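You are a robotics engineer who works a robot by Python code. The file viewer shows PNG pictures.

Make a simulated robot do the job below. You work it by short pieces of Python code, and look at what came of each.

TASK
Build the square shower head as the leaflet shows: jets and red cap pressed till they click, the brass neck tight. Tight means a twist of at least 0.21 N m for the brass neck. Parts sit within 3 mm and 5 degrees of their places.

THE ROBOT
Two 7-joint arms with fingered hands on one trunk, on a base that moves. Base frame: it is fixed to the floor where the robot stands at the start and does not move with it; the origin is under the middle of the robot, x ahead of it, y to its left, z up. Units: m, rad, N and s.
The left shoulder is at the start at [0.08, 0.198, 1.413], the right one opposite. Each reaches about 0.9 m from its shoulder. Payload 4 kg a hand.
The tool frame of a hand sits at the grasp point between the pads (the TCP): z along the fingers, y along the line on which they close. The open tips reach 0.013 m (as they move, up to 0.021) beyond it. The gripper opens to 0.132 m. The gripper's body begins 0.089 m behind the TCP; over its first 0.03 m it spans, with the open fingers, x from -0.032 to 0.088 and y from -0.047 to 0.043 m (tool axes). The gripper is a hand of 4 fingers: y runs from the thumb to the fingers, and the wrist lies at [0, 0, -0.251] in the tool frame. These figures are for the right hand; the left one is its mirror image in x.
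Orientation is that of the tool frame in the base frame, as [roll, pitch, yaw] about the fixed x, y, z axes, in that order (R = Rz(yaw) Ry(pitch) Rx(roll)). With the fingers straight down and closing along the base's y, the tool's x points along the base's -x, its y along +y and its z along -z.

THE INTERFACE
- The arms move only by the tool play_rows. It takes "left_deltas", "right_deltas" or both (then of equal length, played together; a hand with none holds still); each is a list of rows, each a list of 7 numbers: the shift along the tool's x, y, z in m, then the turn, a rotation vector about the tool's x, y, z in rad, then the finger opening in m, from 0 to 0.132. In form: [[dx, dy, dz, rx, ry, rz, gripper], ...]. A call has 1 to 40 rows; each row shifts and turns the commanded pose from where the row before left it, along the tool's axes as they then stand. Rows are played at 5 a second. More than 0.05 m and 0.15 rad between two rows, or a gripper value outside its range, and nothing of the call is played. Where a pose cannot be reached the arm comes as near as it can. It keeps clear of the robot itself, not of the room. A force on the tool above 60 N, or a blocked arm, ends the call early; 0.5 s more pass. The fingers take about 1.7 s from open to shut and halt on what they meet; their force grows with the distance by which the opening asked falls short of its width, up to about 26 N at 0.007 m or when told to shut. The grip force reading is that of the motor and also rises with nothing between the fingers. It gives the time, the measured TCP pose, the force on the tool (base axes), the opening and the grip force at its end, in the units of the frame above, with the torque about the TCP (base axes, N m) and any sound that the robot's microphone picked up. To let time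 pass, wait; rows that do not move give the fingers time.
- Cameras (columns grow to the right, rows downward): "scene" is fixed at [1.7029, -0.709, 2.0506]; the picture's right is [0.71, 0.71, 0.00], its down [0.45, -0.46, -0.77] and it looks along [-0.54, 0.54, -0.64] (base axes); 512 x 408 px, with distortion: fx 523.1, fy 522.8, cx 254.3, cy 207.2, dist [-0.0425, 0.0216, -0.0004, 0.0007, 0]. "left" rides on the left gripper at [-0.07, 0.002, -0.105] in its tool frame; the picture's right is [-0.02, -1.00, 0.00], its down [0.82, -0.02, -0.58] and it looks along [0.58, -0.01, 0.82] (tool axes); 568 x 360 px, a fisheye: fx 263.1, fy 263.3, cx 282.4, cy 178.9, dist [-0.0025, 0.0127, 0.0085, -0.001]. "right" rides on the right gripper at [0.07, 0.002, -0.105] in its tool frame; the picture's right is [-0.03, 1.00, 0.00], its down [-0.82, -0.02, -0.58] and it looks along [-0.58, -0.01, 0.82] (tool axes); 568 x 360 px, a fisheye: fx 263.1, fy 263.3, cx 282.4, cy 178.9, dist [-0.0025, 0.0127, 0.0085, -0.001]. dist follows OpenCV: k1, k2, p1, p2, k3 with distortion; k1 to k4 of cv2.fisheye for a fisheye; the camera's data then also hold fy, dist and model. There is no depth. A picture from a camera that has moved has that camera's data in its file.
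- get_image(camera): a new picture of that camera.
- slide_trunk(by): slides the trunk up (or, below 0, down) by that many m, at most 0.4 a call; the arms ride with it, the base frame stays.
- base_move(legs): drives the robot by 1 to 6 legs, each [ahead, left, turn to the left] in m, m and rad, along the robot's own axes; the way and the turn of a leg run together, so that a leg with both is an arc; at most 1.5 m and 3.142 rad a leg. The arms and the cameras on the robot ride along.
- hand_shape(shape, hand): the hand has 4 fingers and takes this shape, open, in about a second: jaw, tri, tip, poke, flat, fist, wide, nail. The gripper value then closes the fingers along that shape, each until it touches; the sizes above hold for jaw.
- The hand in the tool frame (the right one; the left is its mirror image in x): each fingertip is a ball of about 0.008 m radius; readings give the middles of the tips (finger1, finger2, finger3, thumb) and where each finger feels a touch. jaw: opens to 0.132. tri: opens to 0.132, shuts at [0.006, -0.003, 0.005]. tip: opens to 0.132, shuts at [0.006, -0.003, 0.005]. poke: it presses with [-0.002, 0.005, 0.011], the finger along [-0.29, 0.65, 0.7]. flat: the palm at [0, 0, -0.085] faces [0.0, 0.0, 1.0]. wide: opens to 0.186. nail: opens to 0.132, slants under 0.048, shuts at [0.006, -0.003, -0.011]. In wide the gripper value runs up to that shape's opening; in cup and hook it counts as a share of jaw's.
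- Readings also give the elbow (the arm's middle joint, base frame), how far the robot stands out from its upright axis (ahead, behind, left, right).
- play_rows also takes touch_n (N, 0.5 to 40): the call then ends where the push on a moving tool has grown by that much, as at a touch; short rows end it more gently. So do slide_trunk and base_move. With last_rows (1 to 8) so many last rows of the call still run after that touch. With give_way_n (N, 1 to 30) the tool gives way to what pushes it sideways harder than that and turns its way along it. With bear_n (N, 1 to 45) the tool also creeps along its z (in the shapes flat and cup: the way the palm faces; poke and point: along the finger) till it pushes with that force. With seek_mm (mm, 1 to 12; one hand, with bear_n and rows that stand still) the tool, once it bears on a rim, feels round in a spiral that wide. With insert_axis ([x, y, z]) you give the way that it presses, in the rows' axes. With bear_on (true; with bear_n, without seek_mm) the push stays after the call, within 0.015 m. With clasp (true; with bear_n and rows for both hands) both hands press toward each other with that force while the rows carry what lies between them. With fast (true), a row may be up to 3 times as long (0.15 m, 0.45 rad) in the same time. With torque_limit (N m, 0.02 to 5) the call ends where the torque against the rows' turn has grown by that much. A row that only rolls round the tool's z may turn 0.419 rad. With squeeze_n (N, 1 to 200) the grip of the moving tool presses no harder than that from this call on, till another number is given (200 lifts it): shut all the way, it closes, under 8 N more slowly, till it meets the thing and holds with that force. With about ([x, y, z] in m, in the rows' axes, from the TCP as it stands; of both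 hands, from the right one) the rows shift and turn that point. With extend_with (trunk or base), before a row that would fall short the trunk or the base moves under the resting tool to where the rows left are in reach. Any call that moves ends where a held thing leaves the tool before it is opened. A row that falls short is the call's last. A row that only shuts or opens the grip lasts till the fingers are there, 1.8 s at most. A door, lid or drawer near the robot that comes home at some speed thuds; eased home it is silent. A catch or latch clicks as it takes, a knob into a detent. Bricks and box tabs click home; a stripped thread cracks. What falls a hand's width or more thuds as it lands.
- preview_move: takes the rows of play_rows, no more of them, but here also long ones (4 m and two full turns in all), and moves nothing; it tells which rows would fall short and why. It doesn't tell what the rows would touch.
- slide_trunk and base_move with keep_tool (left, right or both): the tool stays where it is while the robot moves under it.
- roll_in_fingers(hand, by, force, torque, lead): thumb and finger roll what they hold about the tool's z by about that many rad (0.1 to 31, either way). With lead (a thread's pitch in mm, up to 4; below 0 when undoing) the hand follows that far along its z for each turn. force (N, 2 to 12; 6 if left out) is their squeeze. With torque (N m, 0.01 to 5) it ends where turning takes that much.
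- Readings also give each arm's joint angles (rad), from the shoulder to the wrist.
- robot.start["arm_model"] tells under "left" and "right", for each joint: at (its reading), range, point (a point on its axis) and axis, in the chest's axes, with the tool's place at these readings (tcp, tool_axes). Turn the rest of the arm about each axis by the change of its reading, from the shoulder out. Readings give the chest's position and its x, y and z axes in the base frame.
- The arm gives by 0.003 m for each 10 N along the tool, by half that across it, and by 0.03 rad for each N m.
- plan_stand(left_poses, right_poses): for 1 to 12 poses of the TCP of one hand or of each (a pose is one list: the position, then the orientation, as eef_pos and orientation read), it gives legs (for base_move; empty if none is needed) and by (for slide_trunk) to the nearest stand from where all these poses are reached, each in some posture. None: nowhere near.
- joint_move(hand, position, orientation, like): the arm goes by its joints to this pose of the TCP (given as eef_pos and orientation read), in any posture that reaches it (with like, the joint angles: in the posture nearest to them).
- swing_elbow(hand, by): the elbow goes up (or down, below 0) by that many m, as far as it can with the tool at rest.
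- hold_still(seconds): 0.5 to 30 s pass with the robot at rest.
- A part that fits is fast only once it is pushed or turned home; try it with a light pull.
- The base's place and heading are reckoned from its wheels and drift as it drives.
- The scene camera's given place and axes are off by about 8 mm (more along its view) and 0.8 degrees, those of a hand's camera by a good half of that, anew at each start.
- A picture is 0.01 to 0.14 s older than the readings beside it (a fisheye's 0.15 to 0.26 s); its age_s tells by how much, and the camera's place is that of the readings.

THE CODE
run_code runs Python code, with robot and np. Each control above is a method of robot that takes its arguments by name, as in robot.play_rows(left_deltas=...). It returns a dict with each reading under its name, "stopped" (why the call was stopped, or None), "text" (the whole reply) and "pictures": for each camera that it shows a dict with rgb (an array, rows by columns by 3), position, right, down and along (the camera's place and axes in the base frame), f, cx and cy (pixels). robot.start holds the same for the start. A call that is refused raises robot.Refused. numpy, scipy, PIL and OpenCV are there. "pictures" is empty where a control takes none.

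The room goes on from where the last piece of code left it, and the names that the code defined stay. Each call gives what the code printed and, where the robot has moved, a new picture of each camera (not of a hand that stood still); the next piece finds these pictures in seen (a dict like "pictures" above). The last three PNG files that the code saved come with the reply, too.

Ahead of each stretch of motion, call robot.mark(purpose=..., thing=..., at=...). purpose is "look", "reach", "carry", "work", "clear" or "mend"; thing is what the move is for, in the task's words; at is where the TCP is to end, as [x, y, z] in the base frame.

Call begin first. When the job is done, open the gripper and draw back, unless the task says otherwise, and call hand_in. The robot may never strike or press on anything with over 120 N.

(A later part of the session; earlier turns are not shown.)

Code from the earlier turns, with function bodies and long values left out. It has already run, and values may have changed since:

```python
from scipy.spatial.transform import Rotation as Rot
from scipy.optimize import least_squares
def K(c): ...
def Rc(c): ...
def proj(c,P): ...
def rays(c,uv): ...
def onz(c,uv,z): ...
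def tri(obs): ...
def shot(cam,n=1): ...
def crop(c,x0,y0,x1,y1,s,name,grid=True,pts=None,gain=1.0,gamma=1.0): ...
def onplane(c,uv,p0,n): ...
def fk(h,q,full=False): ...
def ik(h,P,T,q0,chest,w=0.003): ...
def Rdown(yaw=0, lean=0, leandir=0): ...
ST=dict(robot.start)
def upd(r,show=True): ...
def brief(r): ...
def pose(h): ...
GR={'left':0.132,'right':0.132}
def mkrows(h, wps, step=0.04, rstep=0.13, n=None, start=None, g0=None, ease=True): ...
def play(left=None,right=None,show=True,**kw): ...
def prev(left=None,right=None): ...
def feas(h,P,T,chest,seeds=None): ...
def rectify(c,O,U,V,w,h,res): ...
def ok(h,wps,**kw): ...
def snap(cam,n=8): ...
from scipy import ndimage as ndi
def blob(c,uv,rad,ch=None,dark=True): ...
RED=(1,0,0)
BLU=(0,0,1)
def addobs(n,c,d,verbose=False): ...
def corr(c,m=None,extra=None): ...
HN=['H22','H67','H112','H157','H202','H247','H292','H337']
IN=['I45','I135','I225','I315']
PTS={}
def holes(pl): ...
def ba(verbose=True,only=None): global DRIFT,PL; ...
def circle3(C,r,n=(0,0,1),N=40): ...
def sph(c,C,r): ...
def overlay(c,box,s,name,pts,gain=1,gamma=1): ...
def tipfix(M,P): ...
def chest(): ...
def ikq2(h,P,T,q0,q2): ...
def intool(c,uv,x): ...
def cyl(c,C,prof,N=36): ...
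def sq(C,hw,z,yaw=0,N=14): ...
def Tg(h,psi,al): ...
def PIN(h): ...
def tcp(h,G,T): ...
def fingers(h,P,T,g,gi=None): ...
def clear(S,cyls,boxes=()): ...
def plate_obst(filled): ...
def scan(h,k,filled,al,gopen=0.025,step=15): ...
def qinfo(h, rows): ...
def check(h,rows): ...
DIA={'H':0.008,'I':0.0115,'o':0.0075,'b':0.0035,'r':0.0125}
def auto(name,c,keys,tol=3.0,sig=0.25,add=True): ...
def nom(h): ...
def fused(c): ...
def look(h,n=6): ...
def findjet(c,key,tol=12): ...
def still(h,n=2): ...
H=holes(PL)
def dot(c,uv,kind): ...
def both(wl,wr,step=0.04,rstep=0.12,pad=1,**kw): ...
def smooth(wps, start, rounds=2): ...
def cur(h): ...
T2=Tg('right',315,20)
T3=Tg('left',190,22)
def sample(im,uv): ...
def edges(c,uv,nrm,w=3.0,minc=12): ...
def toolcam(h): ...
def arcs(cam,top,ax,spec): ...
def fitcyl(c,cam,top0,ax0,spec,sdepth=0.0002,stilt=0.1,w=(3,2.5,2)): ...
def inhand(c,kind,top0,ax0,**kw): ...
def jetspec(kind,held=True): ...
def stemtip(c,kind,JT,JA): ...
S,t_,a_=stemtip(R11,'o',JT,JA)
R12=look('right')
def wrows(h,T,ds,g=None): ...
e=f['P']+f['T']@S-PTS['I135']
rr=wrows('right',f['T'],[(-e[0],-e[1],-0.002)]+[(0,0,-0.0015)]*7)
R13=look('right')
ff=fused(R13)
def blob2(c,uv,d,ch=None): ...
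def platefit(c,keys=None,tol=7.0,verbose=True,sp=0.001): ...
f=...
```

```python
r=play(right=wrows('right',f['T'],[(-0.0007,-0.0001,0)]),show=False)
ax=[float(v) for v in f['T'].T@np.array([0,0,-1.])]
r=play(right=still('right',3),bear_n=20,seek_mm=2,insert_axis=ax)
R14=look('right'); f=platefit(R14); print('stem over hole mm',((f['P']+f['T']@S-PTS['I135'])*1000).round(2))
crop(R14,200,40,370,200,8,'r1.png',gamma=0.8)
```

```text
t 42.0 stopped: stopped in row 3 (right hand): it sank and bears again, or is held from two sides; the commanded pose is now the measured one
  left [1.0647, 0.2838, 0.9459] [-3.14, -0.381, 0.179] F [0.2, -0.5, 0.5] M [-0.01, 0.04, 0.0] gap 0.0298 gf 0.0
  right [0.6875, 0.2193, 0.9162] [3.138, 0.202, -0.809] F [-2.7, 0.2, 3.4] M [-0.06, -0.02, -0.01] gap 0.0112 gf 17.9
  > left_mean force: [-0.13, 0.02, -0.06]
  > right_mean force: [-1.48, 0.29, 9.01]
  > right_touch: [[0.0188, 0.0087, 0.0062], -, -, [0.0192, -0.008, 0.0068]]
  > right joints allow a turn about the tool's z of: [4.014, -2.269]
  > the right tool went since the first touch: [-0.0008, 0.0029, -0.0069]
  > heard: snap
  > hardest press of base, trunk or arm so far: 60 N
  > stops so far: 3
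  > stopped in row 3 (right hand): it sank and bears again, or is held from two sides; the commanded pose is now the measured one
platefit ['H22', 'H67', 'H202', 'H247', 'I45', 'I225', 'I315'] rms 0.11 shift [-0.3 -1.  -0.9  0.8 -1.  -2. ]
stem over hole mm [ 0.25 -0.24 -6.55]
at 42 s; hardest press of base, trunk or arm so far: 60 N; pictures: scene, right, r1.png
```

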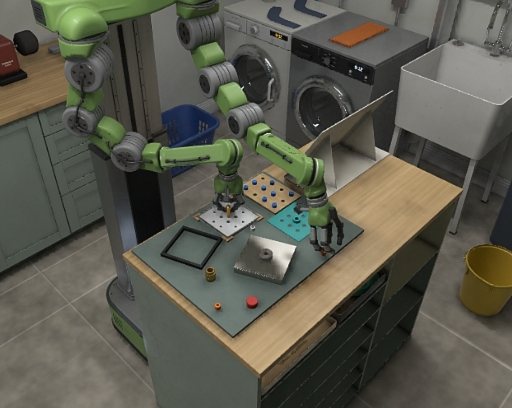

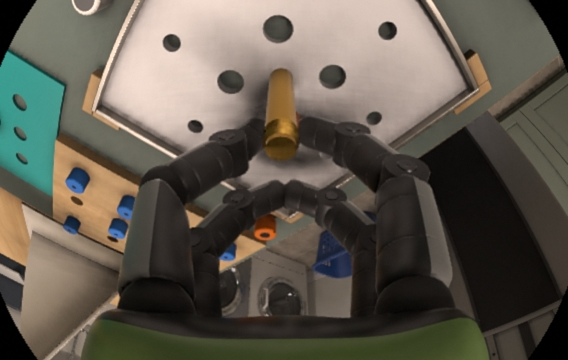

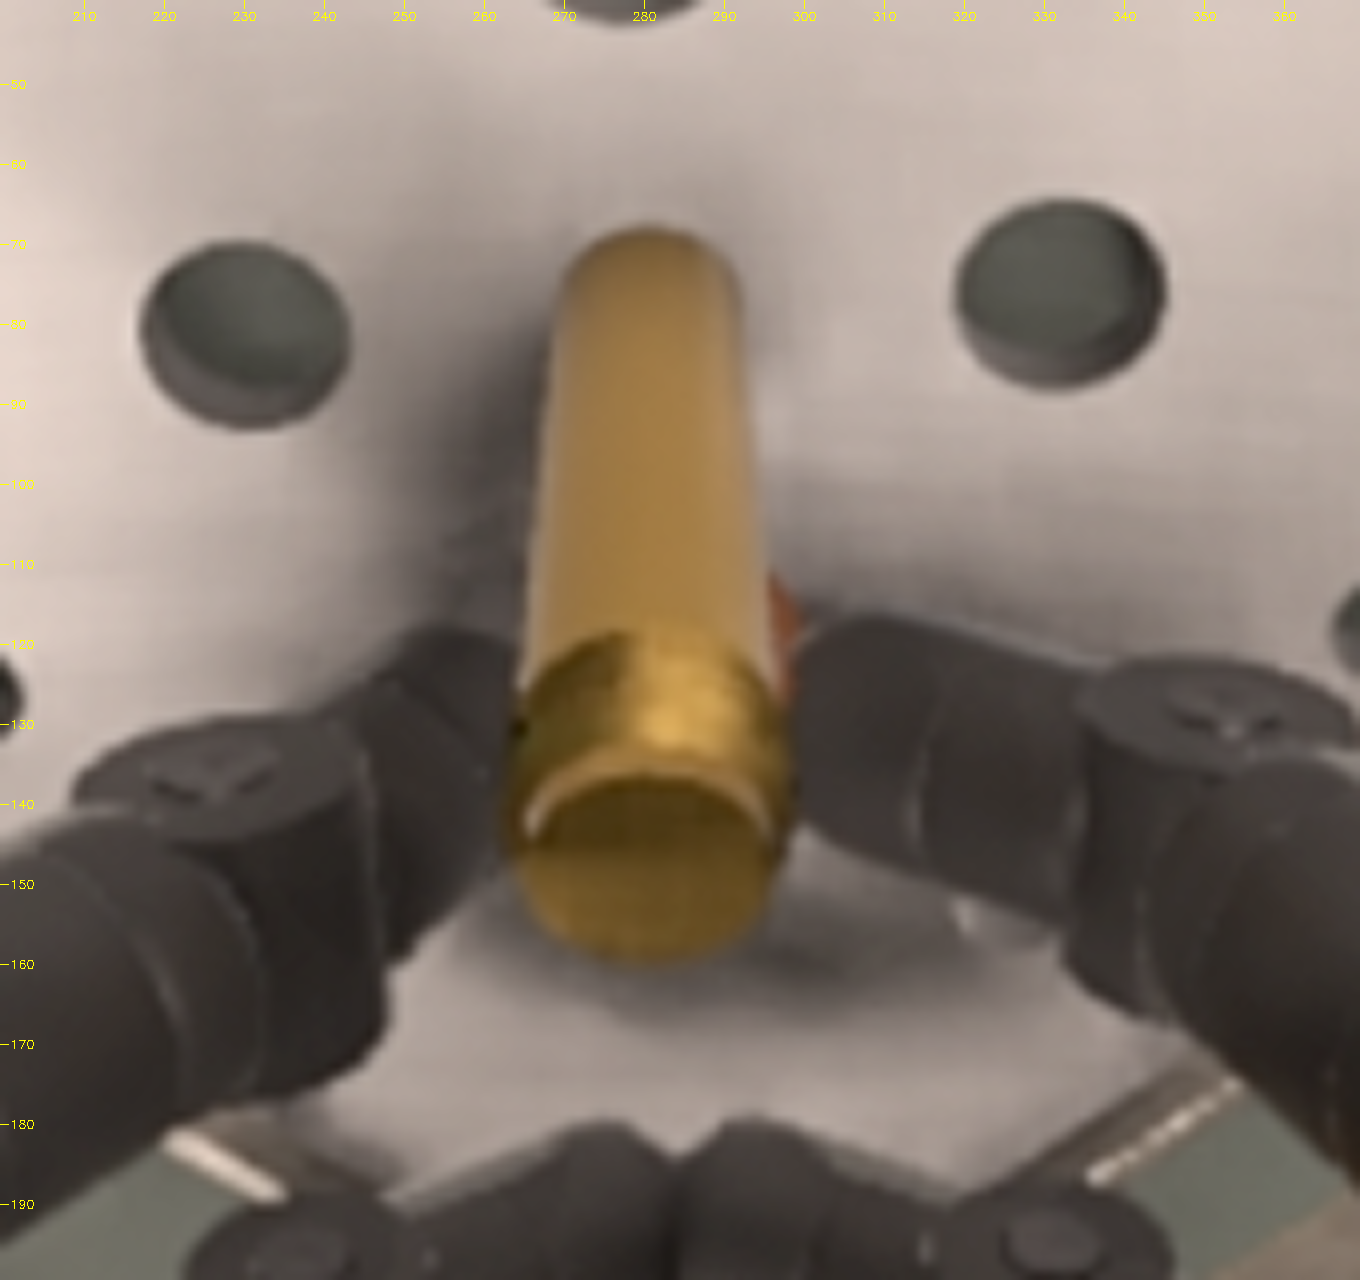

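```python
P,T=pose('right')
r=play(right=wrows('right',T,[(0,0,0.001),(0,0,0.001)])+still('right',3))
R15=look('right'); f=platefit(R15); print('stem over hole mm',((f['P']+f['T']@S-PTS['I135'])*1000).round(2))
```

```text
t 43.1 stopped: None
  left [1.0641, 0.2842, 0.9461] [-3.14, -0.381, 0.179] F [0.6, -0.2, -0.2] M [0.0, -0.01, 0.01] gap 0.0298 gf 0.1
  right [0.6874, 0.219, 0.9164] [3.14, 0.205, -0.81] F [-1.3, 0.3, -1.5] M [0.05, 0.06, 0.04] gap 0.0112 gf 18.0
  > left_mean force: [-0.03, -0.23, -0.19]
  > right_mean force: [-1.01, 0.27, -1.4]
  > right_touch: [[0.0191, 0.009, 0.0056], -, -, [0.0176, -0.008, 0.005]]
  > right joints allow a turn about the tool's z of: [4.014, -2.094]
  > hardest press of base, trunk or arm so far: 60 N
  > stops so far: 3
platefit ['H22', 'H67', 'H202', 'H247', 'I45', 'I225', 'I315'] rms 0.1 shift [-0.2 -0.7 -0.8 -0.7  0.9 -1.1]
stem over hole mm [ 0.18 -0.14 -6.33]
at 43 s; hardest press of base, trunk or arm so far: 60 N; pictures: scene
```

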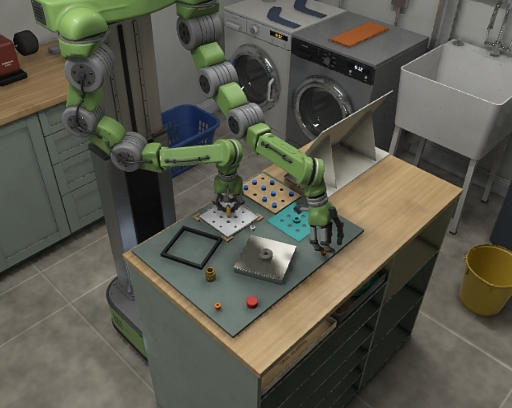

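```python
def findjet(c,key,guess=None):
    f=fused(c); P=PTS[key] if guess is None else np.array(guess); uv=proj(f,P)[0]; D=np.linalg.norm(P-f['position']); d=DIA[key[0]]/D*263
    im=c['f32']; kind=key[0]
    m=(im[...,0]>1.6*im[...,2]+15)&(im[...,0]>1.45*im[...,1]) if kind=='o' else (im[...,2]>1.35*im[...,0]+8)
    holes_=ndi.binary_fill_holes(ndi.binary_closing(m,iterations=1))&~m; lab,n=ndi.label(holes_); best=None
    for i in range(1,n+1):
        yy,xx=np.nonzero(lab==i)
        if len(xx)<0.25*d*d*0.5: continue
        p=np.array([xx.mean(),yy.mean()])
        if best is None or np.linalg.norm(p-uv)<np.linalg.norm(best-uv): best=p
    if best is None or np.linalg.norm(best-uv)>15: raise RuntimeError('jet not near its place: %s %s'%(best,uv))
    b=blob2(c,best,d,{'o':RED,'b':BLU}[kind])
    X=onz(f,b[0],P[2])[0]; print(key,'seen at',X.round(4),'map diff mm',((X-P)*1000).round(1),'blob',round(b[1],1),'exp',round(d,1))
    return X,f
L5=look('left'); X,f=findjet(L5,'o3'); PTS['o3seen']=X
G=X-[0,0,0.0028]
rl=mkrows('left',[(tcp('left',G+[0,0,0.012],T3),T3,0.028),(tcp('left',G,T3),T3,0.028)],n=5,start=(f['P'],f['T'])); rl=[[0]*6+[0.028]]+rl+[[0]*6+[0.028]]
P,T=pose('right')
rr=[[0]*6+[0.025]]*2+wrows('right',T,[(0,0,0.005),(0,0,0.012),(0,0,0.02),(0,0,0.02),(0,0,0.012)],0.025)
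robot.mark(purpose='clear',thing='orange jet',at=(P+[0,0,0.069]).tolist())
r=play(left=rl,right=rr)
L6=look('left'); X2,f=findjet(L6,'o3'); print('offset from pinch',((X2-f['P']-f['T']@PIN('left'))*1000).round(1))
R16=look('right')
crop(L6,200,50,390,230,6,'l1.png',gamma=0.7); crop(R16,180,0,400,160,6,'r1.png')
```

```text
o3 seen at [1.0469 0.2819 0.9102] map diff mm [-2.9  2.1  0. ] blob 13.4 exp 14.2
t 46.4 stopped: None
  left [1.0627, 0.2844, 0.9182] [-3.14, -0.381, 0.179] F [-0.4, 0.6, 0.0] M [-0.01, 0.01, 0.01] gap 0.0298 gf 0.1
  right [0.6879, 0.2184, 0.9863] [3.14, 0.203, -0.81] F [-0.3, -0.3, -0.3] M [0.01, 0.0, -0.01] gap 0.0256 gf 0.0
  > left joints allow a turn about the tool's z of: [2.094, -3.84]
  > right joints allow a turn about the tool's z of: [4.014, -1.745]
  > hardest press of base, trunk or arm so far: 60 N
  > stops so far: 3
o3 seen at [1.0475 0.2815 0.9102] map diff mm [-2.3  1.7  0. ] blob 14.5 exp 16.6
offset from pinch [-0.4 -0.7  3.2]
at 46 s; hardest press of base, trunk or arm so far: 60 N; pictures: scene, right, left, l1.png, r1.png
```

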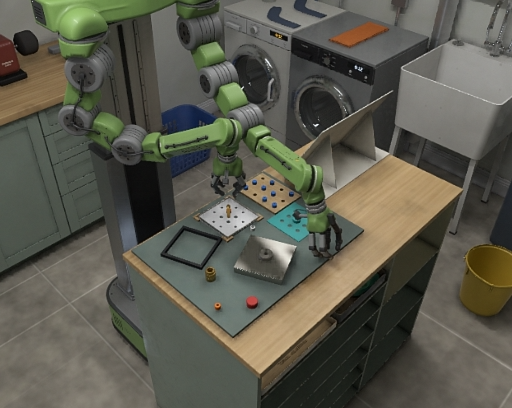

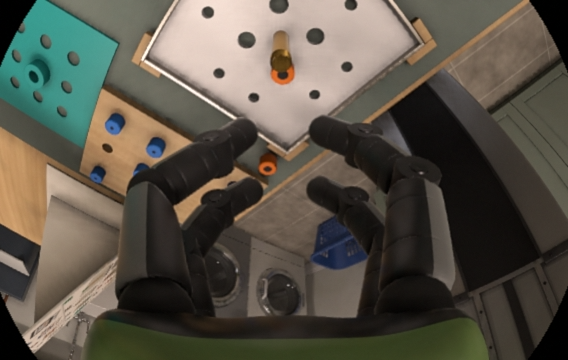

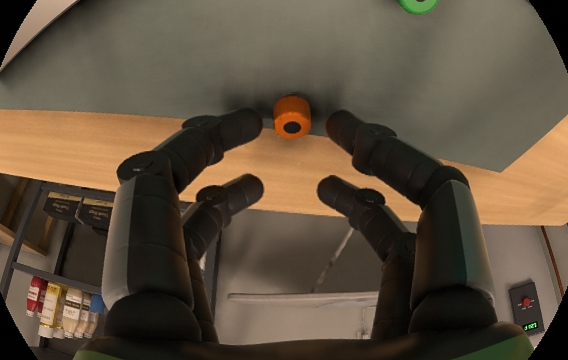

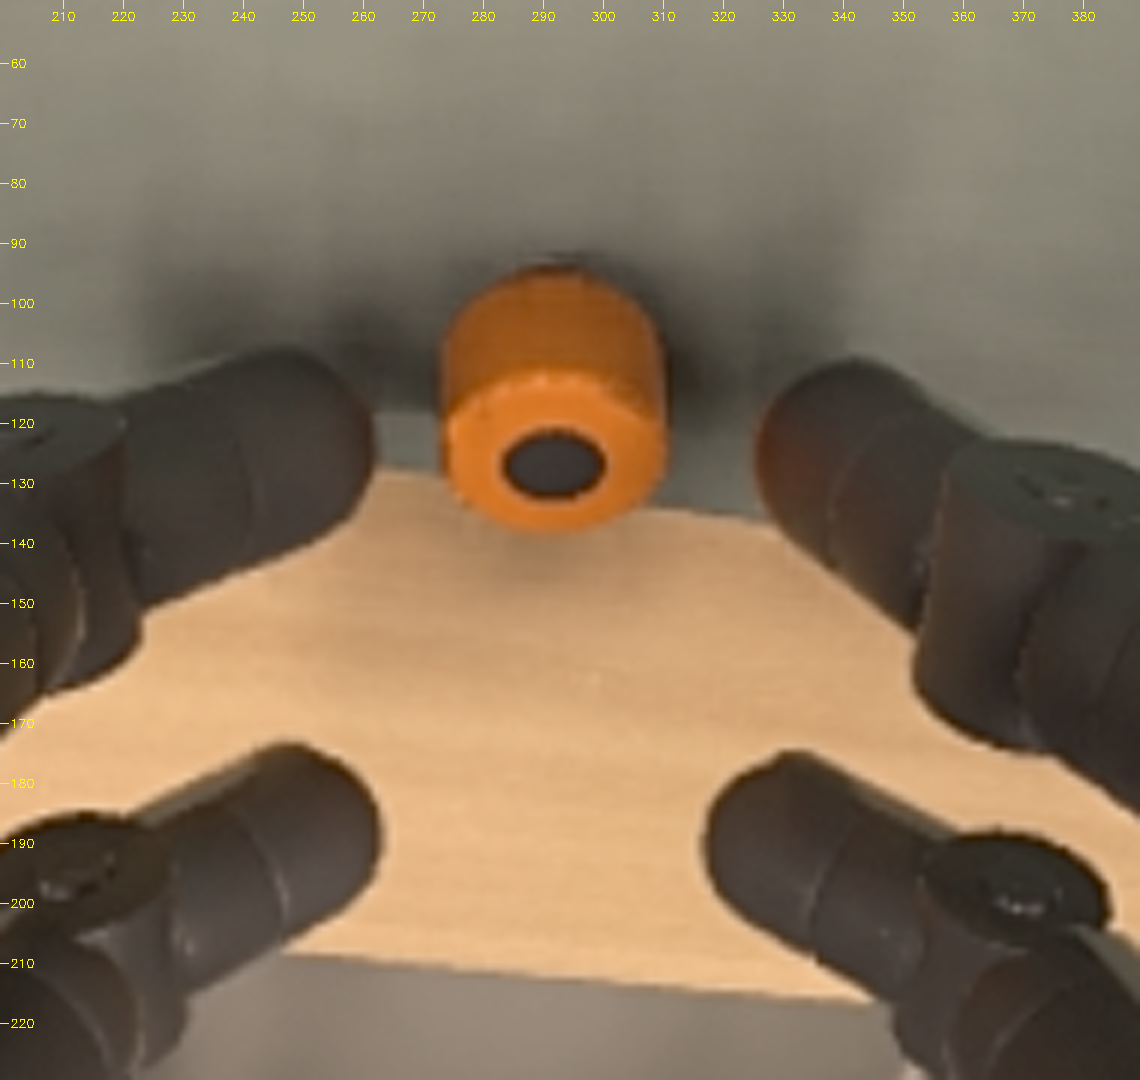

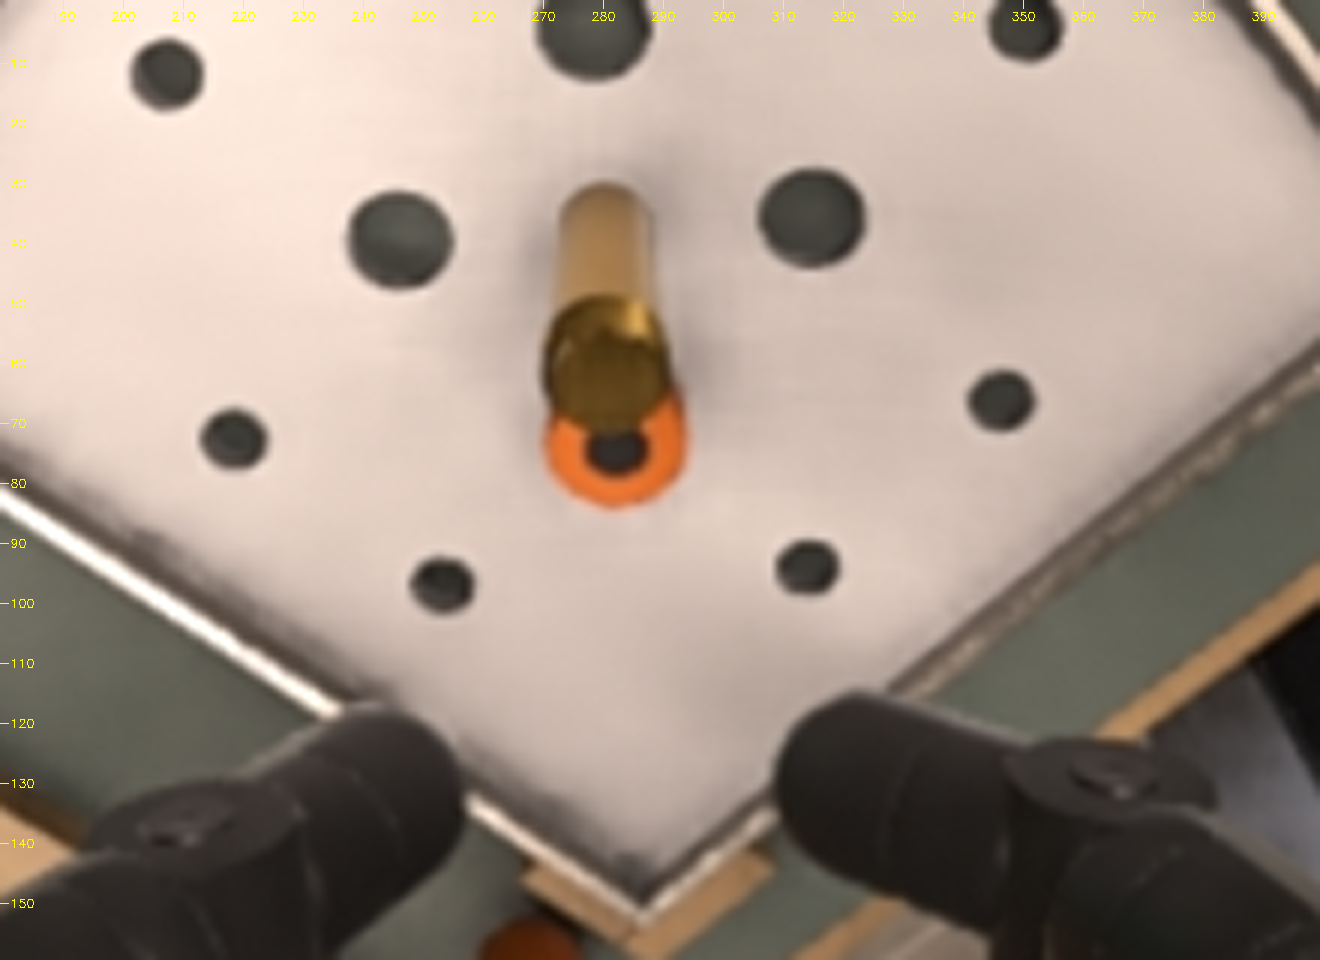

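```python
f=platefit(R16); print('seat pred',proj(f,PTS['I135']+[0,0,0.0123]).round(1),proj(f,PTS['I135']+[0,0,0.0153]).round(1))
robot.mark(purpose='reach',thing='orange jet',at=ST['left_eef_pos'])
r=play(left=[[0,0.0007,0,0,0,0,0.024],[0,0,0,0,0,0,0.006]],squeeze_n=18); print(r['left_fingertips'])
L7=look('left')
def grabbed(c,kind,ztop):
    h=c['hand']; f=fused(c); cam=toolcam(h); g=PIN(h)+f['T'].T@np.array([0,0,0.0028])
    b=dot(c,proj(cam,g)[0],kind); JT=f['T'].T@(onz(f,b[0],ztop)[0]-f['P']); JA=f['T'].T@np.array([0,0,-1.])
    print('dot',b[0].round(1),round(b[1],1),'top from pinch (world mm)',(f['T']@(JT-PIN(h))*1000).round(1)); return JT,JA
JTl,JAl=grabbed(L7,'o',0.9101); Sl,_,_=stemtip(L7,'o',JTl,JAl)
crop(L7,200,50,390,230,6,'l1.png',gamma=0.7)
```

```text
platefit ['H22', 'H67', 'H112', 'H157', 'H202', 'I45', 'I225'] rms 0.08 shift [-0.6 -0.5  0.7 -0.4  0.7 -0.8]
seat pred [[282.4  74.1]] [[282.4  75.8]]
t 47.8 stopped: None
  left [1.0623, 0.2832, 0.9191] [-3.14, -0.381, 0.179] F [-0.5, -0.6, 0.4] M [0.01, 0.04, -0.01] gap 0.0163 gf 8.4
  right [0.688, 0.2184, 0.9863] [3.14, 0.203, -0.81] F [-0.1, 0.6, 0.5] M [0.02, 0.02, -0.02] gap 0.0256 gf 0.1
  > left_touch: [[-0.0184, 0.0079, 0.0052], -, -, [-0.0174, -0.0086, 0.005]]
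  > left joints allow a turn about the tool's z of: [2.094, -3.84]
  > hardest press of base, trunk or arm so far: 60 N
  > stops so far: 3
[[-0.0178, 0.0149, 0.0054], [0.0179, 0.0084, 0.0039], [0.0177, -0.0087, 0.0039], [-0.0175, -0.0177, 0.0043]]
dot [294.7 128. ] 14.4 top from pinch (world mm) [0.6 1.1 2.4]
in hand top [-16.35  -0.91   3.01] tilt deg [ 4.  -0.8  1.4] rms 0.31
at 48 s; hardest press of base, trunk or arm so far: 60 N; pictures: scene, left, l1.png
```

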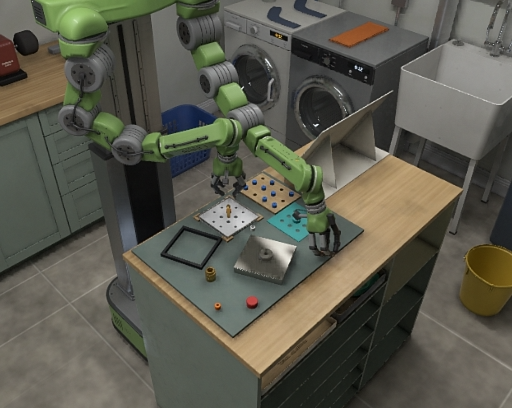

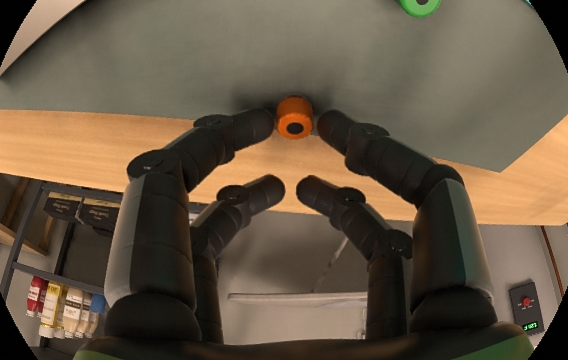

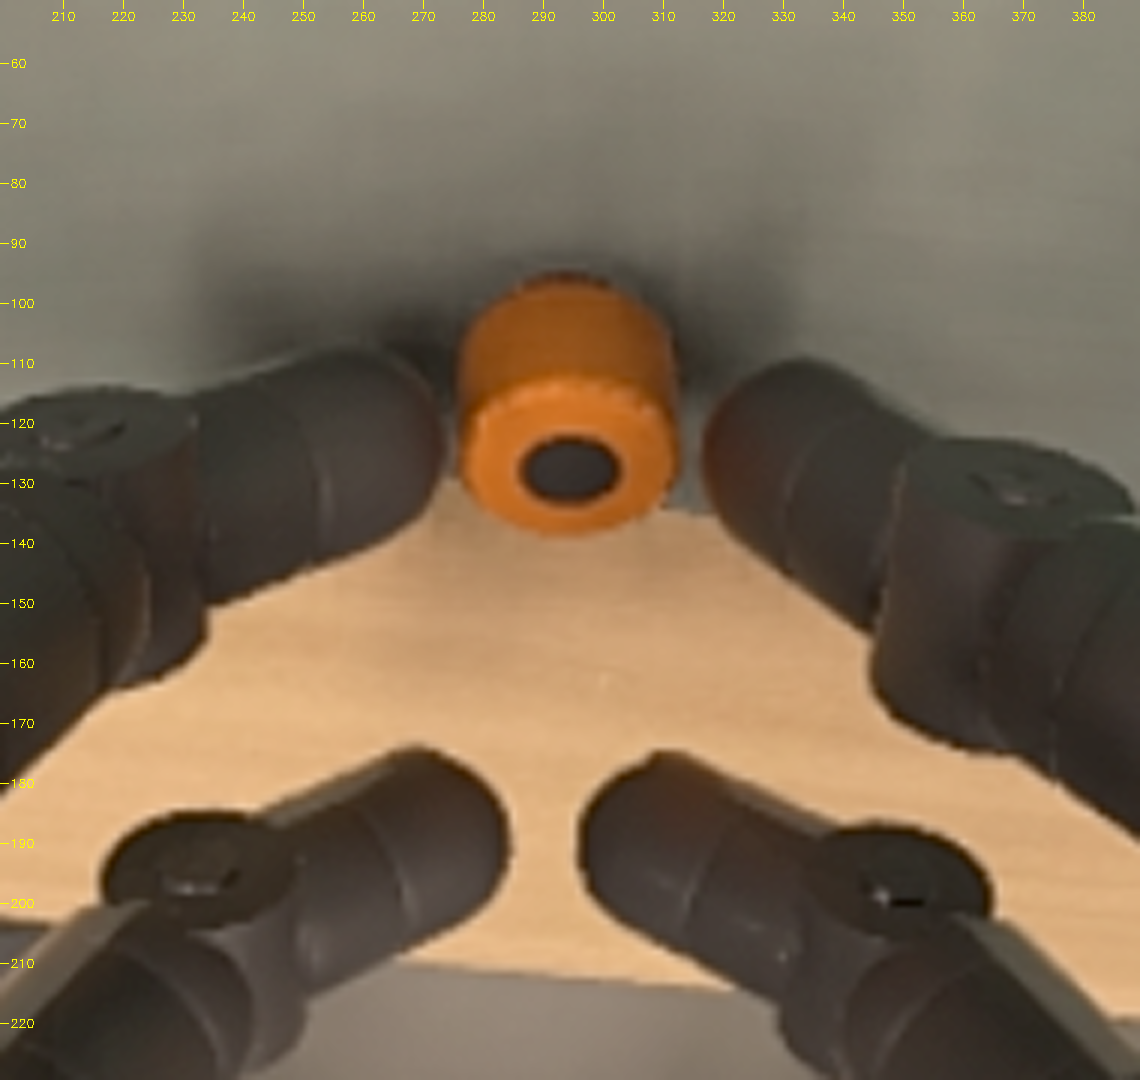

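```python
JLEN=0.0155
T4=Tg('left',225,22); P0,_=pose('left'); Sl=JTl+JAl*JLEN
Pend=PTS['I45']+[0,0,0.036]-T4@Sl
wl=smooth([(P0+[0,0,0.03],T3,0.006),((0.85,0.245,0.975),Tg('left',215,22),0.006),(Pend+[0.015,0.01,0.012],T4,0.006),(Pend,T4,0.006)],cur('left'))
T5=Tg('right',160,20); Pr0,Tr0=pose('right'); Pr2=tcp('right',PTS['o2']+[0,0,0.024],T5)
wr=smooth([((0.76,0.08,1.0),Tg('right',260,15),0.028),((0.89,-0.06,0.995),Tg('right',200,18),0.028),(Pr2+[0,0,0.02],T5,0.028),(Pr2,T5,0.028)],cur('right'))
rl,rr=both(wl,wr,step=0.04,rstep=0.135)
rl=[[0]*6+[0.006]]+rl; rr=[[0]*6+[0.025]]+rr
def track(h,rows):
    P,T=pose(h); out=[]
    for r_ in rows:
        P=P+T@np.array(r_[:3]); T=T@Rot.from_rotvec(r_[3:6]).as_matrix(); out.append((P,T,r_[6]))
    return out
def handgap(rl,rr):
    d=[]
    for a,b in zip(track('left',rl),track('right',rr)):
        A,ra=fingers('left',*a); B,rb=fingers('right',*b)
        A=np.vstack([A]+[a[0]-a[1][:,2]*z for z in (0.13,0.19,0.25,0.3)]); B=np.vstack([B]+[b[0]-b[1][:,2]*z for z in (0.13,0.19,0.25,0.3)])
        d.append((np.linalg.norm(A[:,None]-B[None],axis=2)-np.r_[ra,[0.06]*4][:,None]-np.r_[rb,[0.06]*4][None]).min())
    return np.round(d,2)
print(handgap(rl,rr)); check('left',rl); check('right',rr); prev(rl,rr)
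```

```text
[0.13 0.13 0.12 0.12 0.11 0.11 0.11 0.11 0.11 0.11 0.11 0.11 0.12 0.12
 0.14 0.14 0.15 0.15 0.15 0.16 0.17 0.18 0.19 0.19]
24 rows; left hand would fall short: row 11, 12, 13, 14, 15, 16, 17, 18, 19, 20, 21, 22, 23 (row 11: the arm would meet the other arm; short by 0.016 m and 0.035 rad; no clear posture reaches the last pose from here; it does with the base 0.071 m ahead and -0.071 to the left; it does with the tool turned by [0.017, -0.506, -0.14] rad about the base axes; with extend_with the robot looks for a place from which the rows are in reach) | q end [-0.65 -0.45  0.86  1.51  0.48 -2.35  0.62] min q2 -0.45 max|q6| 2.36 err 0.0000
24 rows; every row is in reach | q end [0.05 0.3  0.42 1.08 2.5  1.76 1.32] min q2 -0.47 max|q6| 2.53 err 0.0000
every row is in reach
left fingertips at the last pose, as now bent (base frame): [[0.743, 0.196, 0.947], [0.763, 0.222, 0.961], [0.749, 0.237, 0.961], [0.721, 0.218, 0.947]]
right fingertips at the last pose, as now bent (base frame): [[0.984, -0.077, 0.934], [1.016, -0.089, 0.946], [1.002, -0.126, 0.946], [0.97, -0.115, 0.934]]
at 48 s; hardest press of base, trunk or arm so far: 60 N; pictures: scene
```

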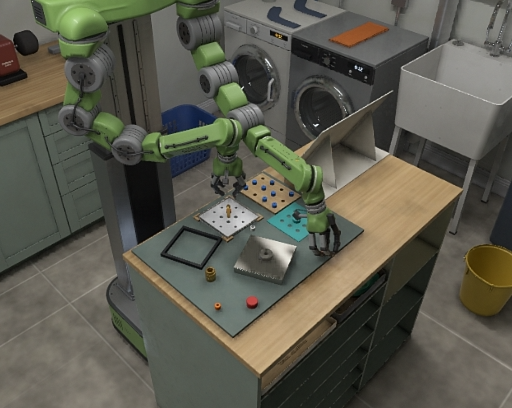

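```python
robot.mark(purpose='carry',thing='orange jet',at=(PTS['I45']-[0,0,0.003]-T4@Sl).tolist())
r=play(left=rl,right=rr); print(r['left_joint angles'],r['right_joint angles'])
L8=look('left'); R17=look('right')
f=platefit(L8); _,t_,a_=stemtip(L8,'o',JTl,JAl)
crop(L8,170,0,420,220,6,'l1.png',gamma=0.8,pts=proj(f,list(H.values())))
findjet(R17,'o2');
```

```text
t 53.7 stopped: None
  left [0.7444, 0.2167, 0.9589] [3.134, -0.384, 0.781] F [0.0, -0.4, -0.4] M [0.01, 0.01, -0.04] gap 0.0134 gf 17.6
  right [0.9906, -0.1015, 0.9442] [-3.141, 0.346, 2.796] F [0.4, -1.0, 0.4] M [-0.01, 0.0, -0.02] gap 0.0291 gf 0.0
  > left_touch: [[-0.019, 0.008, 0.0039], -, -, [-0.0174, -0.0092, 0.0038]]
  > left joints allow a turn about the tool's z of: [3.665, -2.443]
  > right joints allow a turn about the tool's z of: [1.571, -4.363]
  > hardest press of base, trunk or arm so far: 60 N
  > stops so far: 3
[-0.648, -0.473, 0.88, 1.517, 0.463, -2.325, 0.597] [0.045, 0.302, 0.419, 1.079, 2.494, 1.766, 1.314]
platefit ['H22', 'H67', 'H112', 'H337', 'I315'] rms 0.05 shift [ 0.6 -0.7  0.3 -0.  -0.2 -2. ]
in hand top [-16.39  -1.26   3.  ] tilt deg [ 0.9 -0.1  0.3] rms 0.41
o2 seen at [ 0.975  -0.0963  0.9101] map diff mm [-1.9 -0.   0. ] blob 12.0 exp 13.2
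at 54 s; hardest press of base, trunk or arm so far: 60 N; pictures: scene, right, left, l1.png
```

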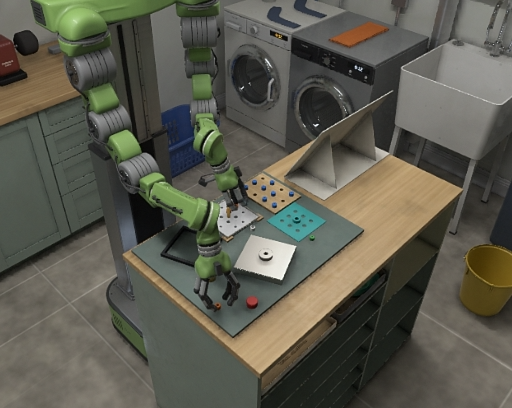

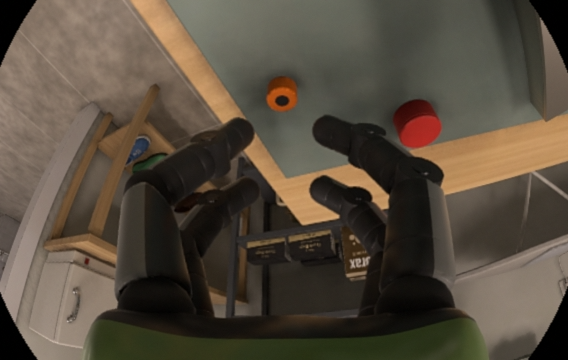

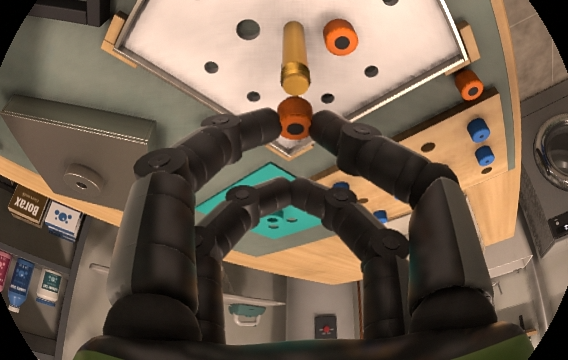

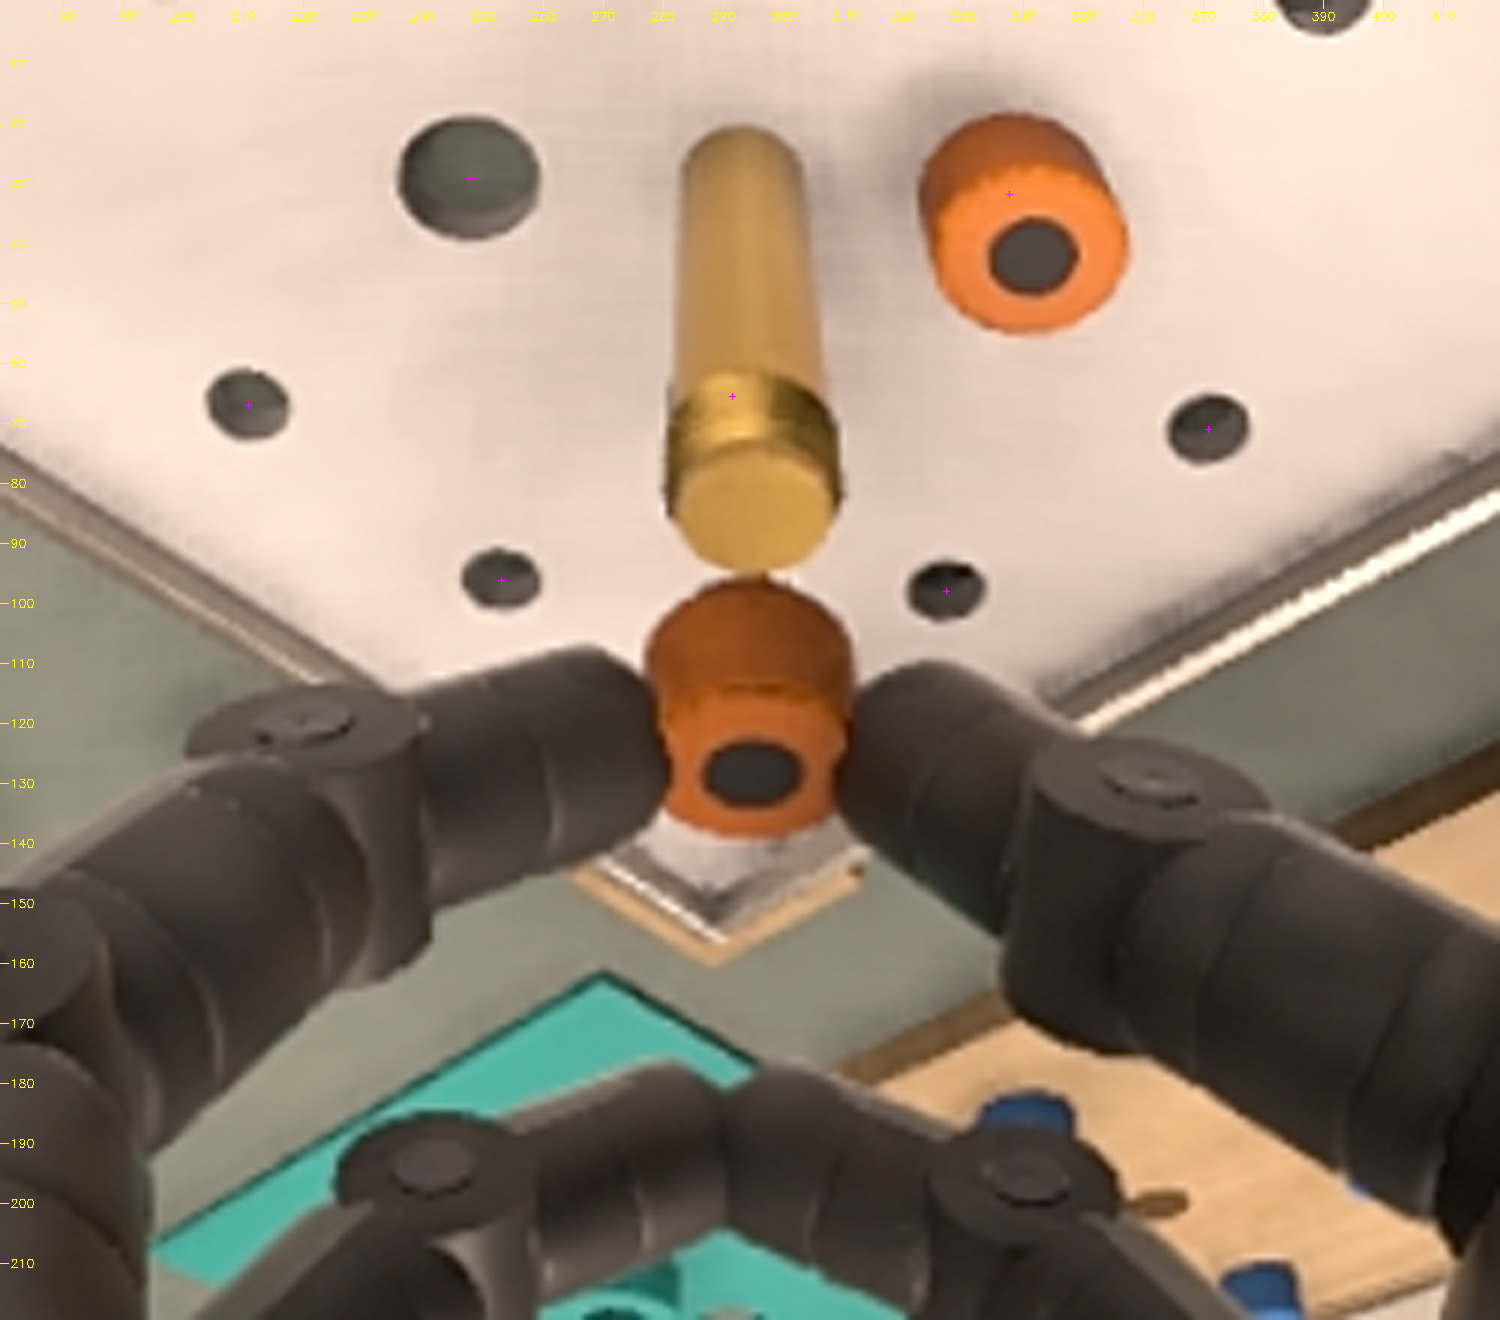

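```python
FILLED=['I135']
def seatkey(k): return ('o' if k[0]=='I' else 'b')+k
def fids():
    for k in FILLED: PTS[seatkey(k)]=PTS[k]+[0,0,0.0123]
    return [seatkey(k) if k in FILLED else k for k in HN+IN]
f=platefit(L8,fids()); print('seat',f['got'].get('oI135'),proj(f,PTS['oI135']))
Sl=t_+JAl*JLEN+ (a_-JAl)*JLEN*0.5
rl=mkrows('left',[(PTS['I45']+[0,0,0.003]-T4@Sl,T4,0.006)],n=5,start=(f['P'],f['T']))+still('left',1)
X,fr=findjet(R17,'o2'); G=X-[0,0,0.0028]
rr=mkrows('right',[(tcp('right',G+[0,0,0.012],T5),T5,0.028),(tcp('right',G,T5),T5,0.026)],n=5,start=(fr['P'],fr['T'])); rr+=[[0]*6+[0.026]]
r=play(left=rl,right=rr)
L9=look('left'); f=platefit(L9,fids()); e=f['P']+f['T']@Sl-PTS['I45']; print('stem over hole mm',(e*1000).round(2))
R18=look('right'); X2,fr=findjet(R18,'o2'); print('offset from pinch',((X2-fr['P']-fr['T']@PIN('right'))*1000).round(1))
```

```text
platefit ['H22', 'H67', 'H112', 'H337', 'oI135', 'I315'] rms 0.1 shift [ 0.6 -0.8  0.2  1.4 -0.1 -0.7]
seat [341.65278519  42.41334815] [[341.45859894  42.34292191]]
o2 seen at [ 0.975  -0.0963  0.9101] map diff mm [-1.9 -0.   0. ] blob 12.0 exp 13.2
t 55.0 stopped: None
  left [0.7428, 0.2147, 0.926] [3.141, -0.384, 0.785] F [0.2, -0.6, -0.2] M [-0.03, 0.03, -0.01] gap 0.0134 gf 17.6
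  right [0.9895, -0.1013, 0.918] [-3.141, 0.346, 2.794] F [0.9, 0.4, 0.8] M [-0.03, 0.01, 0.0] gap 0.0259 gf 0.0
  > left_touch: [[-0.0185, 0.0085, 0.0034], -, -, [-0.0183, -0.0085, 0.0037]]
  > left joints allow a turn about the tool's z of: [3.491, -2.443]
  > right joints allow a turn about the tool's z of: [1.571, -4.363]
  > hardest press of base, trunk or arm so far: 60 N
  > stops so far: 3
platefit ['H112', 'H157', 'H292', 'H337', 'oI135', 'I315'] rms 0.1 shift [ 1.  -0.8  0.1  0.1 -0.2 -2.4]
stem over hole mm [-0.46 -0.84  2.59]
o2 seen at [ 0.974  -0.095   0.9101] map diff mm [-3.   1.3  0. ] blob 12.9 exp 15.1
offset from pinch [-0.8  1.5  3.2]
at 55 s; hardest press of base, trunk or arm so far: 60 N; pictures: scene, right, left
```

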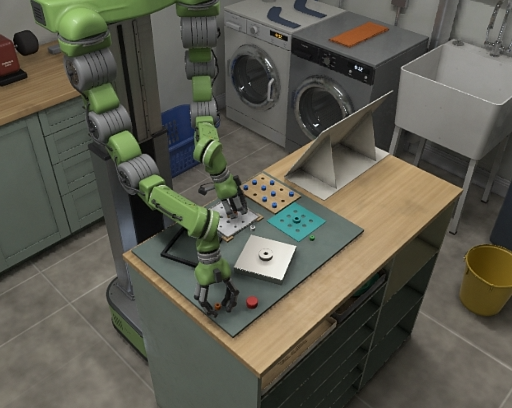

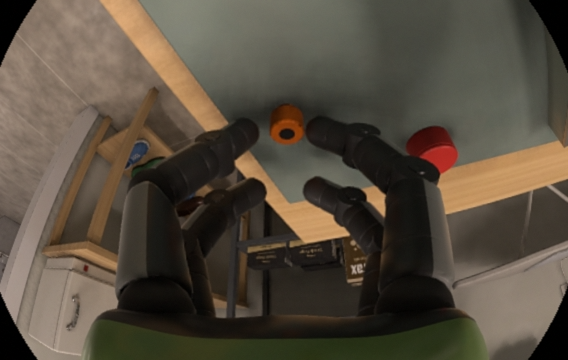

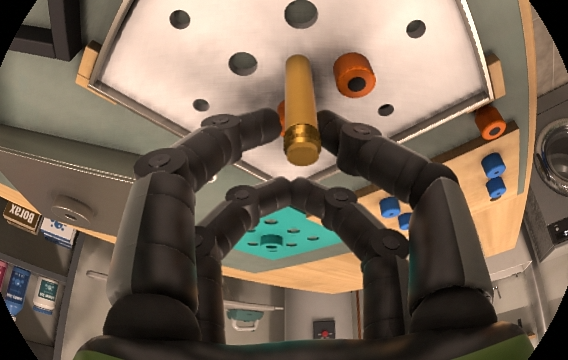

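```python
rl=wrows('left',f['T'],[(-e[0],-e[1],-0.0005)]+[(0,0,-0.0015)]*10)
robot.mark(purpose='work',thing='orange jet',at=(PTS['I45']-[0,0,0.003]-T4@Sl).tolist())
r=play(left=rl,touch_n=16)
L10=look('left'); f=platefit(L10,fids()); e=f['P']+f['T']@Sl-PTS['I45']; print('stem over hole mm',(e*1000).round(2))
crop(L10,220,40,390,200,7,'l1.png',gamma=0.8)
```

```text
t 57.8 stopped: stopped in row 11 (left hand): the force on the tool changed by as much as was asked; the commanded pose now lies on the row's line, as far along as the tool got
  left [0.7457, 0.2154, 0.9186] [3.141, -0.382, 0.785] F [-0.3, 0.7, 1.8] M [0.0, 0.03, -0.01] gap 0.0134 gf 17.6
  right [0.9911, -0.1029, 0.9174] [-3.141, 0.346, 2.794] F [0.8, 0.4, 0.3] M [0.01, -0.01, -0.03] gap 0.0261 gf 0.0
  > left_touch: [[-0.0196, 0.0066, 0.0034], -, -, [-0.0181, -0.0098, 0.004]]
  > left joints allow a turn about the tool's z of: [3.491, -2.443]
  > heard: snap
  > hardest press of base, trunk or arm so far: 60 N
  > stops so far: 3
  > stopped in row 11 (left hand): the force on the tool changed by as much as was asked; the commanded pose now lies on the row's line, as far along as the tool got
platefit ['H67', 'H112', 'H157', 'H292', 'H337', 'oI135', 'I315'] rms 0.26 shift [ 0.5  0.2 -0.3 -0.6  1.8 -2.8]
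stem over hole mm [ 1.48  0.71 -4.52]
at 58 s; hardest press of base, trunk or arm so far: 60 N; pictures: scene, left, l1.png
```

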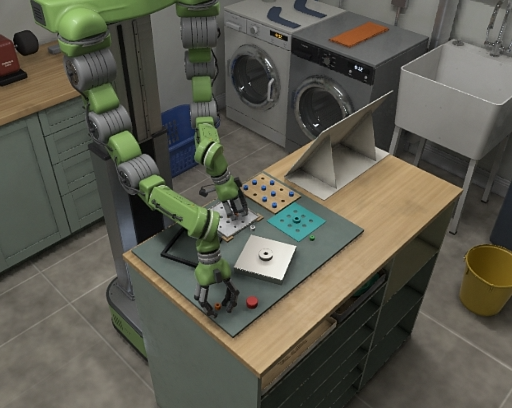

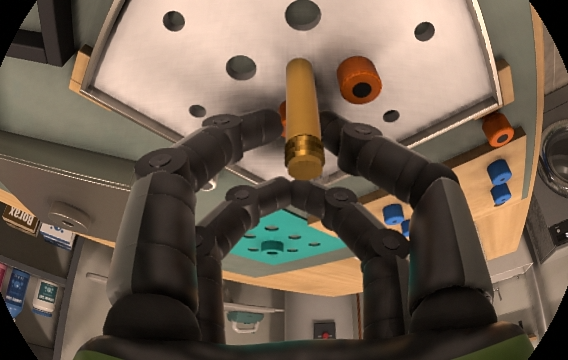

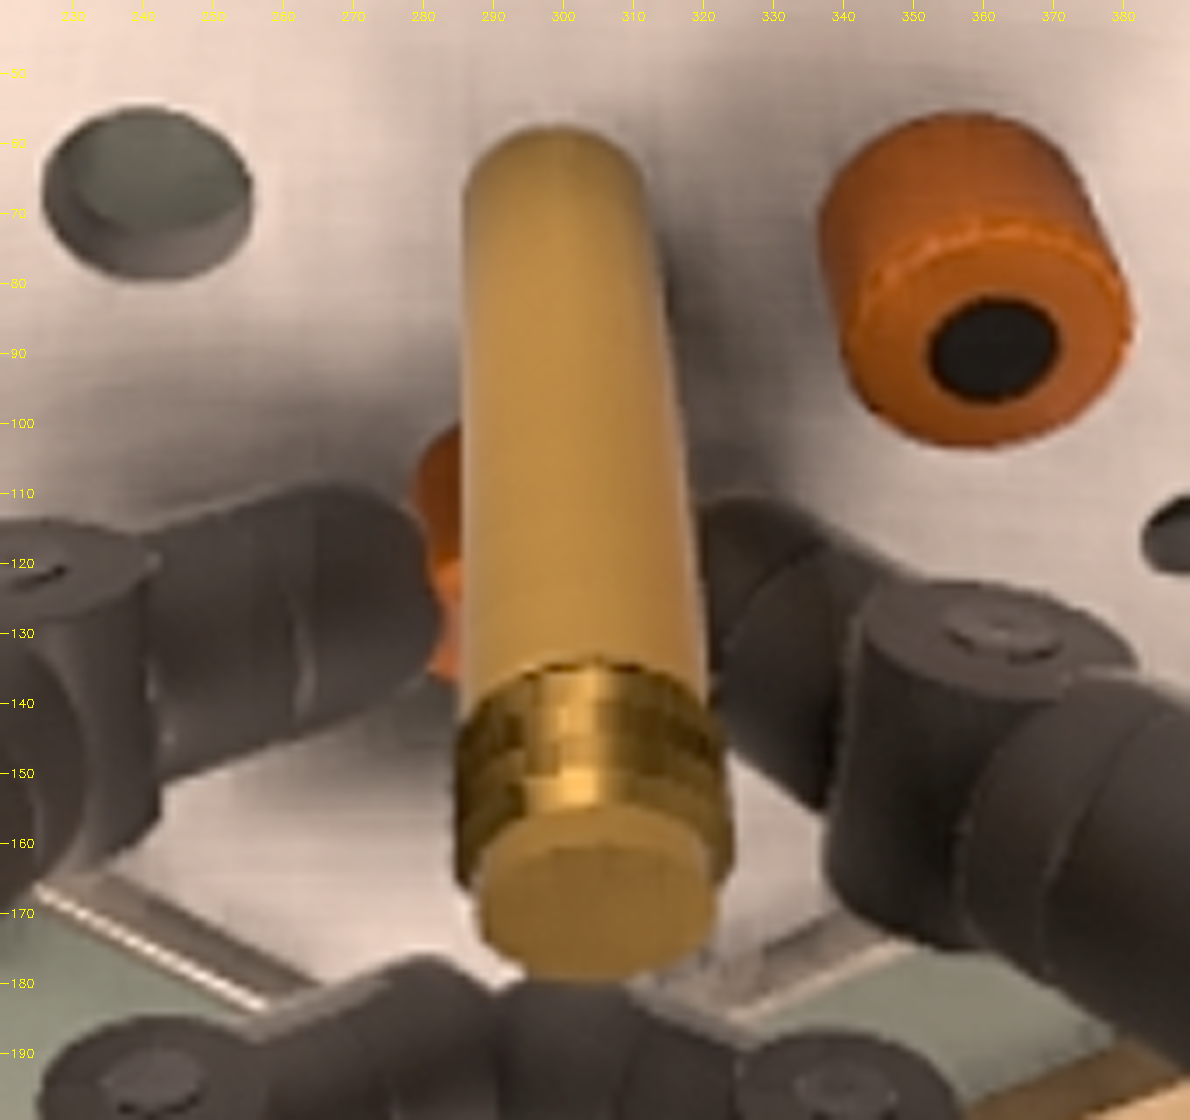

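```python
FILLED.append('I45')
R19=look('right'); X2,fr=findjet(R19,'o2'); off=X2-fr['P']-fr['T']@PIN('right'); print('offset from pinch',(off*1000).round(1), 'tool',(fr['T'].T@off*1000).round(1))
print(R18['position'],R19['position'],R18['P'],R19['P'])
print(dot(R18,(287,133),'o'),dot(R19,(287,133),'o'))
```

```text
o2 seen at [ 0.9764 -0.0968  0.9101] map diff mm [-0.6 -0.4  0. ] blob 12.9 exp 15.2
offset from pinch [0.7 0.6 3. ] tool [-1.4  0.8 -2.7]
[ 0.8947 -0.0657  0.9934] [ 0.8947 -0.066   0.9944] [ 0.9895 -0.1013  0.918 ] [ 0.9911 -0.1029  0.9174]
(array([286.49055274, 133.5571771 ]), np.float64(12.931310588717785)) (array([285.96321608, 135.80449601]), np.float64(12.918997006567535))
at 58 s; hardest press of base, trunk or arm so far: 60 N; pictures: none, as the robot has not moved
```

```python
P,T=pose('left')
rl=[[0]*6+[0.025]]*2+wrows('left',T,[(0,0,0.005),(0,0,0.012),(0,0,0.02),(0,0,0.02),(0,0,0.012)],0.025)
rr=wrows('right',fr['T'],[(off[0],off[1],0)],0.022)+[[0]*6+[0.006]]*6
robot.mark(purpose='clear',thing='orange jet',at=(P+[0,0,0.069]).tolist())
r=play(left=rl,right=rr,squeeze_n=18); print(r['right_fingertips'])
R20=look('right'); JTr,JAr=grabbed(R20,'o',0.9101); _,t_,a_=stemtip(R20,'o',JTr,JAr)
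L11=look('left'); f=platefit(L11,fids()); print({k:(v-proj(f,PTS[k])[0]).round(1) for k,v in f['got'].items()})
crop(R20,190,50,380,230,5,'r1.png',gamma=0.7); crop(L11,180,0,400,160,5,'l1.png')
```

```text
t 60.9 stopped: None
  left [0.7442, 0.2164, 0.9874] [3.14, -0.384, 0.787] F [-0.4, -1.9, 0.5] M [0.03, 0.03, 0.02] gap 0.0245 gf 0.1
  right [0.991, -0.101, 0.9181] [-3.141, 0.346, 2.796] F [0.2, -0.7, 0.5] M [0.03, 0.02, -0.01] gap 0.0097 gf 14.7
  > right_touch: [[0.0192, 0.009, 0.005], -, -, [0.0187, -0.0083, 0.0055]]
  > left joints allow a turn about the tool's z of: [3.84, -2.443]
  > right joints allow a turn about the tool's z of: [1.571, -4.363]
  > hardest press of base, trunk or arm so far: 60 N
  > stops so far: 3
[[0.0178, 0.0144, 0.0049], [-0.0175, 0.0051, 0.0022], [-0.0173, -0.0054, 0.0016], [0.019, -0.0124, 0.0045]]
dot [284. 134.] 13.0 top from pinch (world mm) [-1.2  0.3  3.3]
in hand top [17.96 -0.11  1.45] tilt deg [-0.9  0.8  0.3] rms 0.14
platefit ['H22', 'H67', 'H112', 'H337', 'oI135'] rms 0.04 shift [ 1.1 -1.1  0.8  0.3 -0.  -1.2]
{'H22': array([0., 0.]), 'H67': array([-0., -0.]), 'H112': array([ 0. , -0.1]), 'H337': array([0., 0.]), 'oI135': array([0., 0.])}
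at 61 s; hardest press of base, trunk or arm so far: 60 N; pictures: scene, right, left, r1.png, l1.png
```

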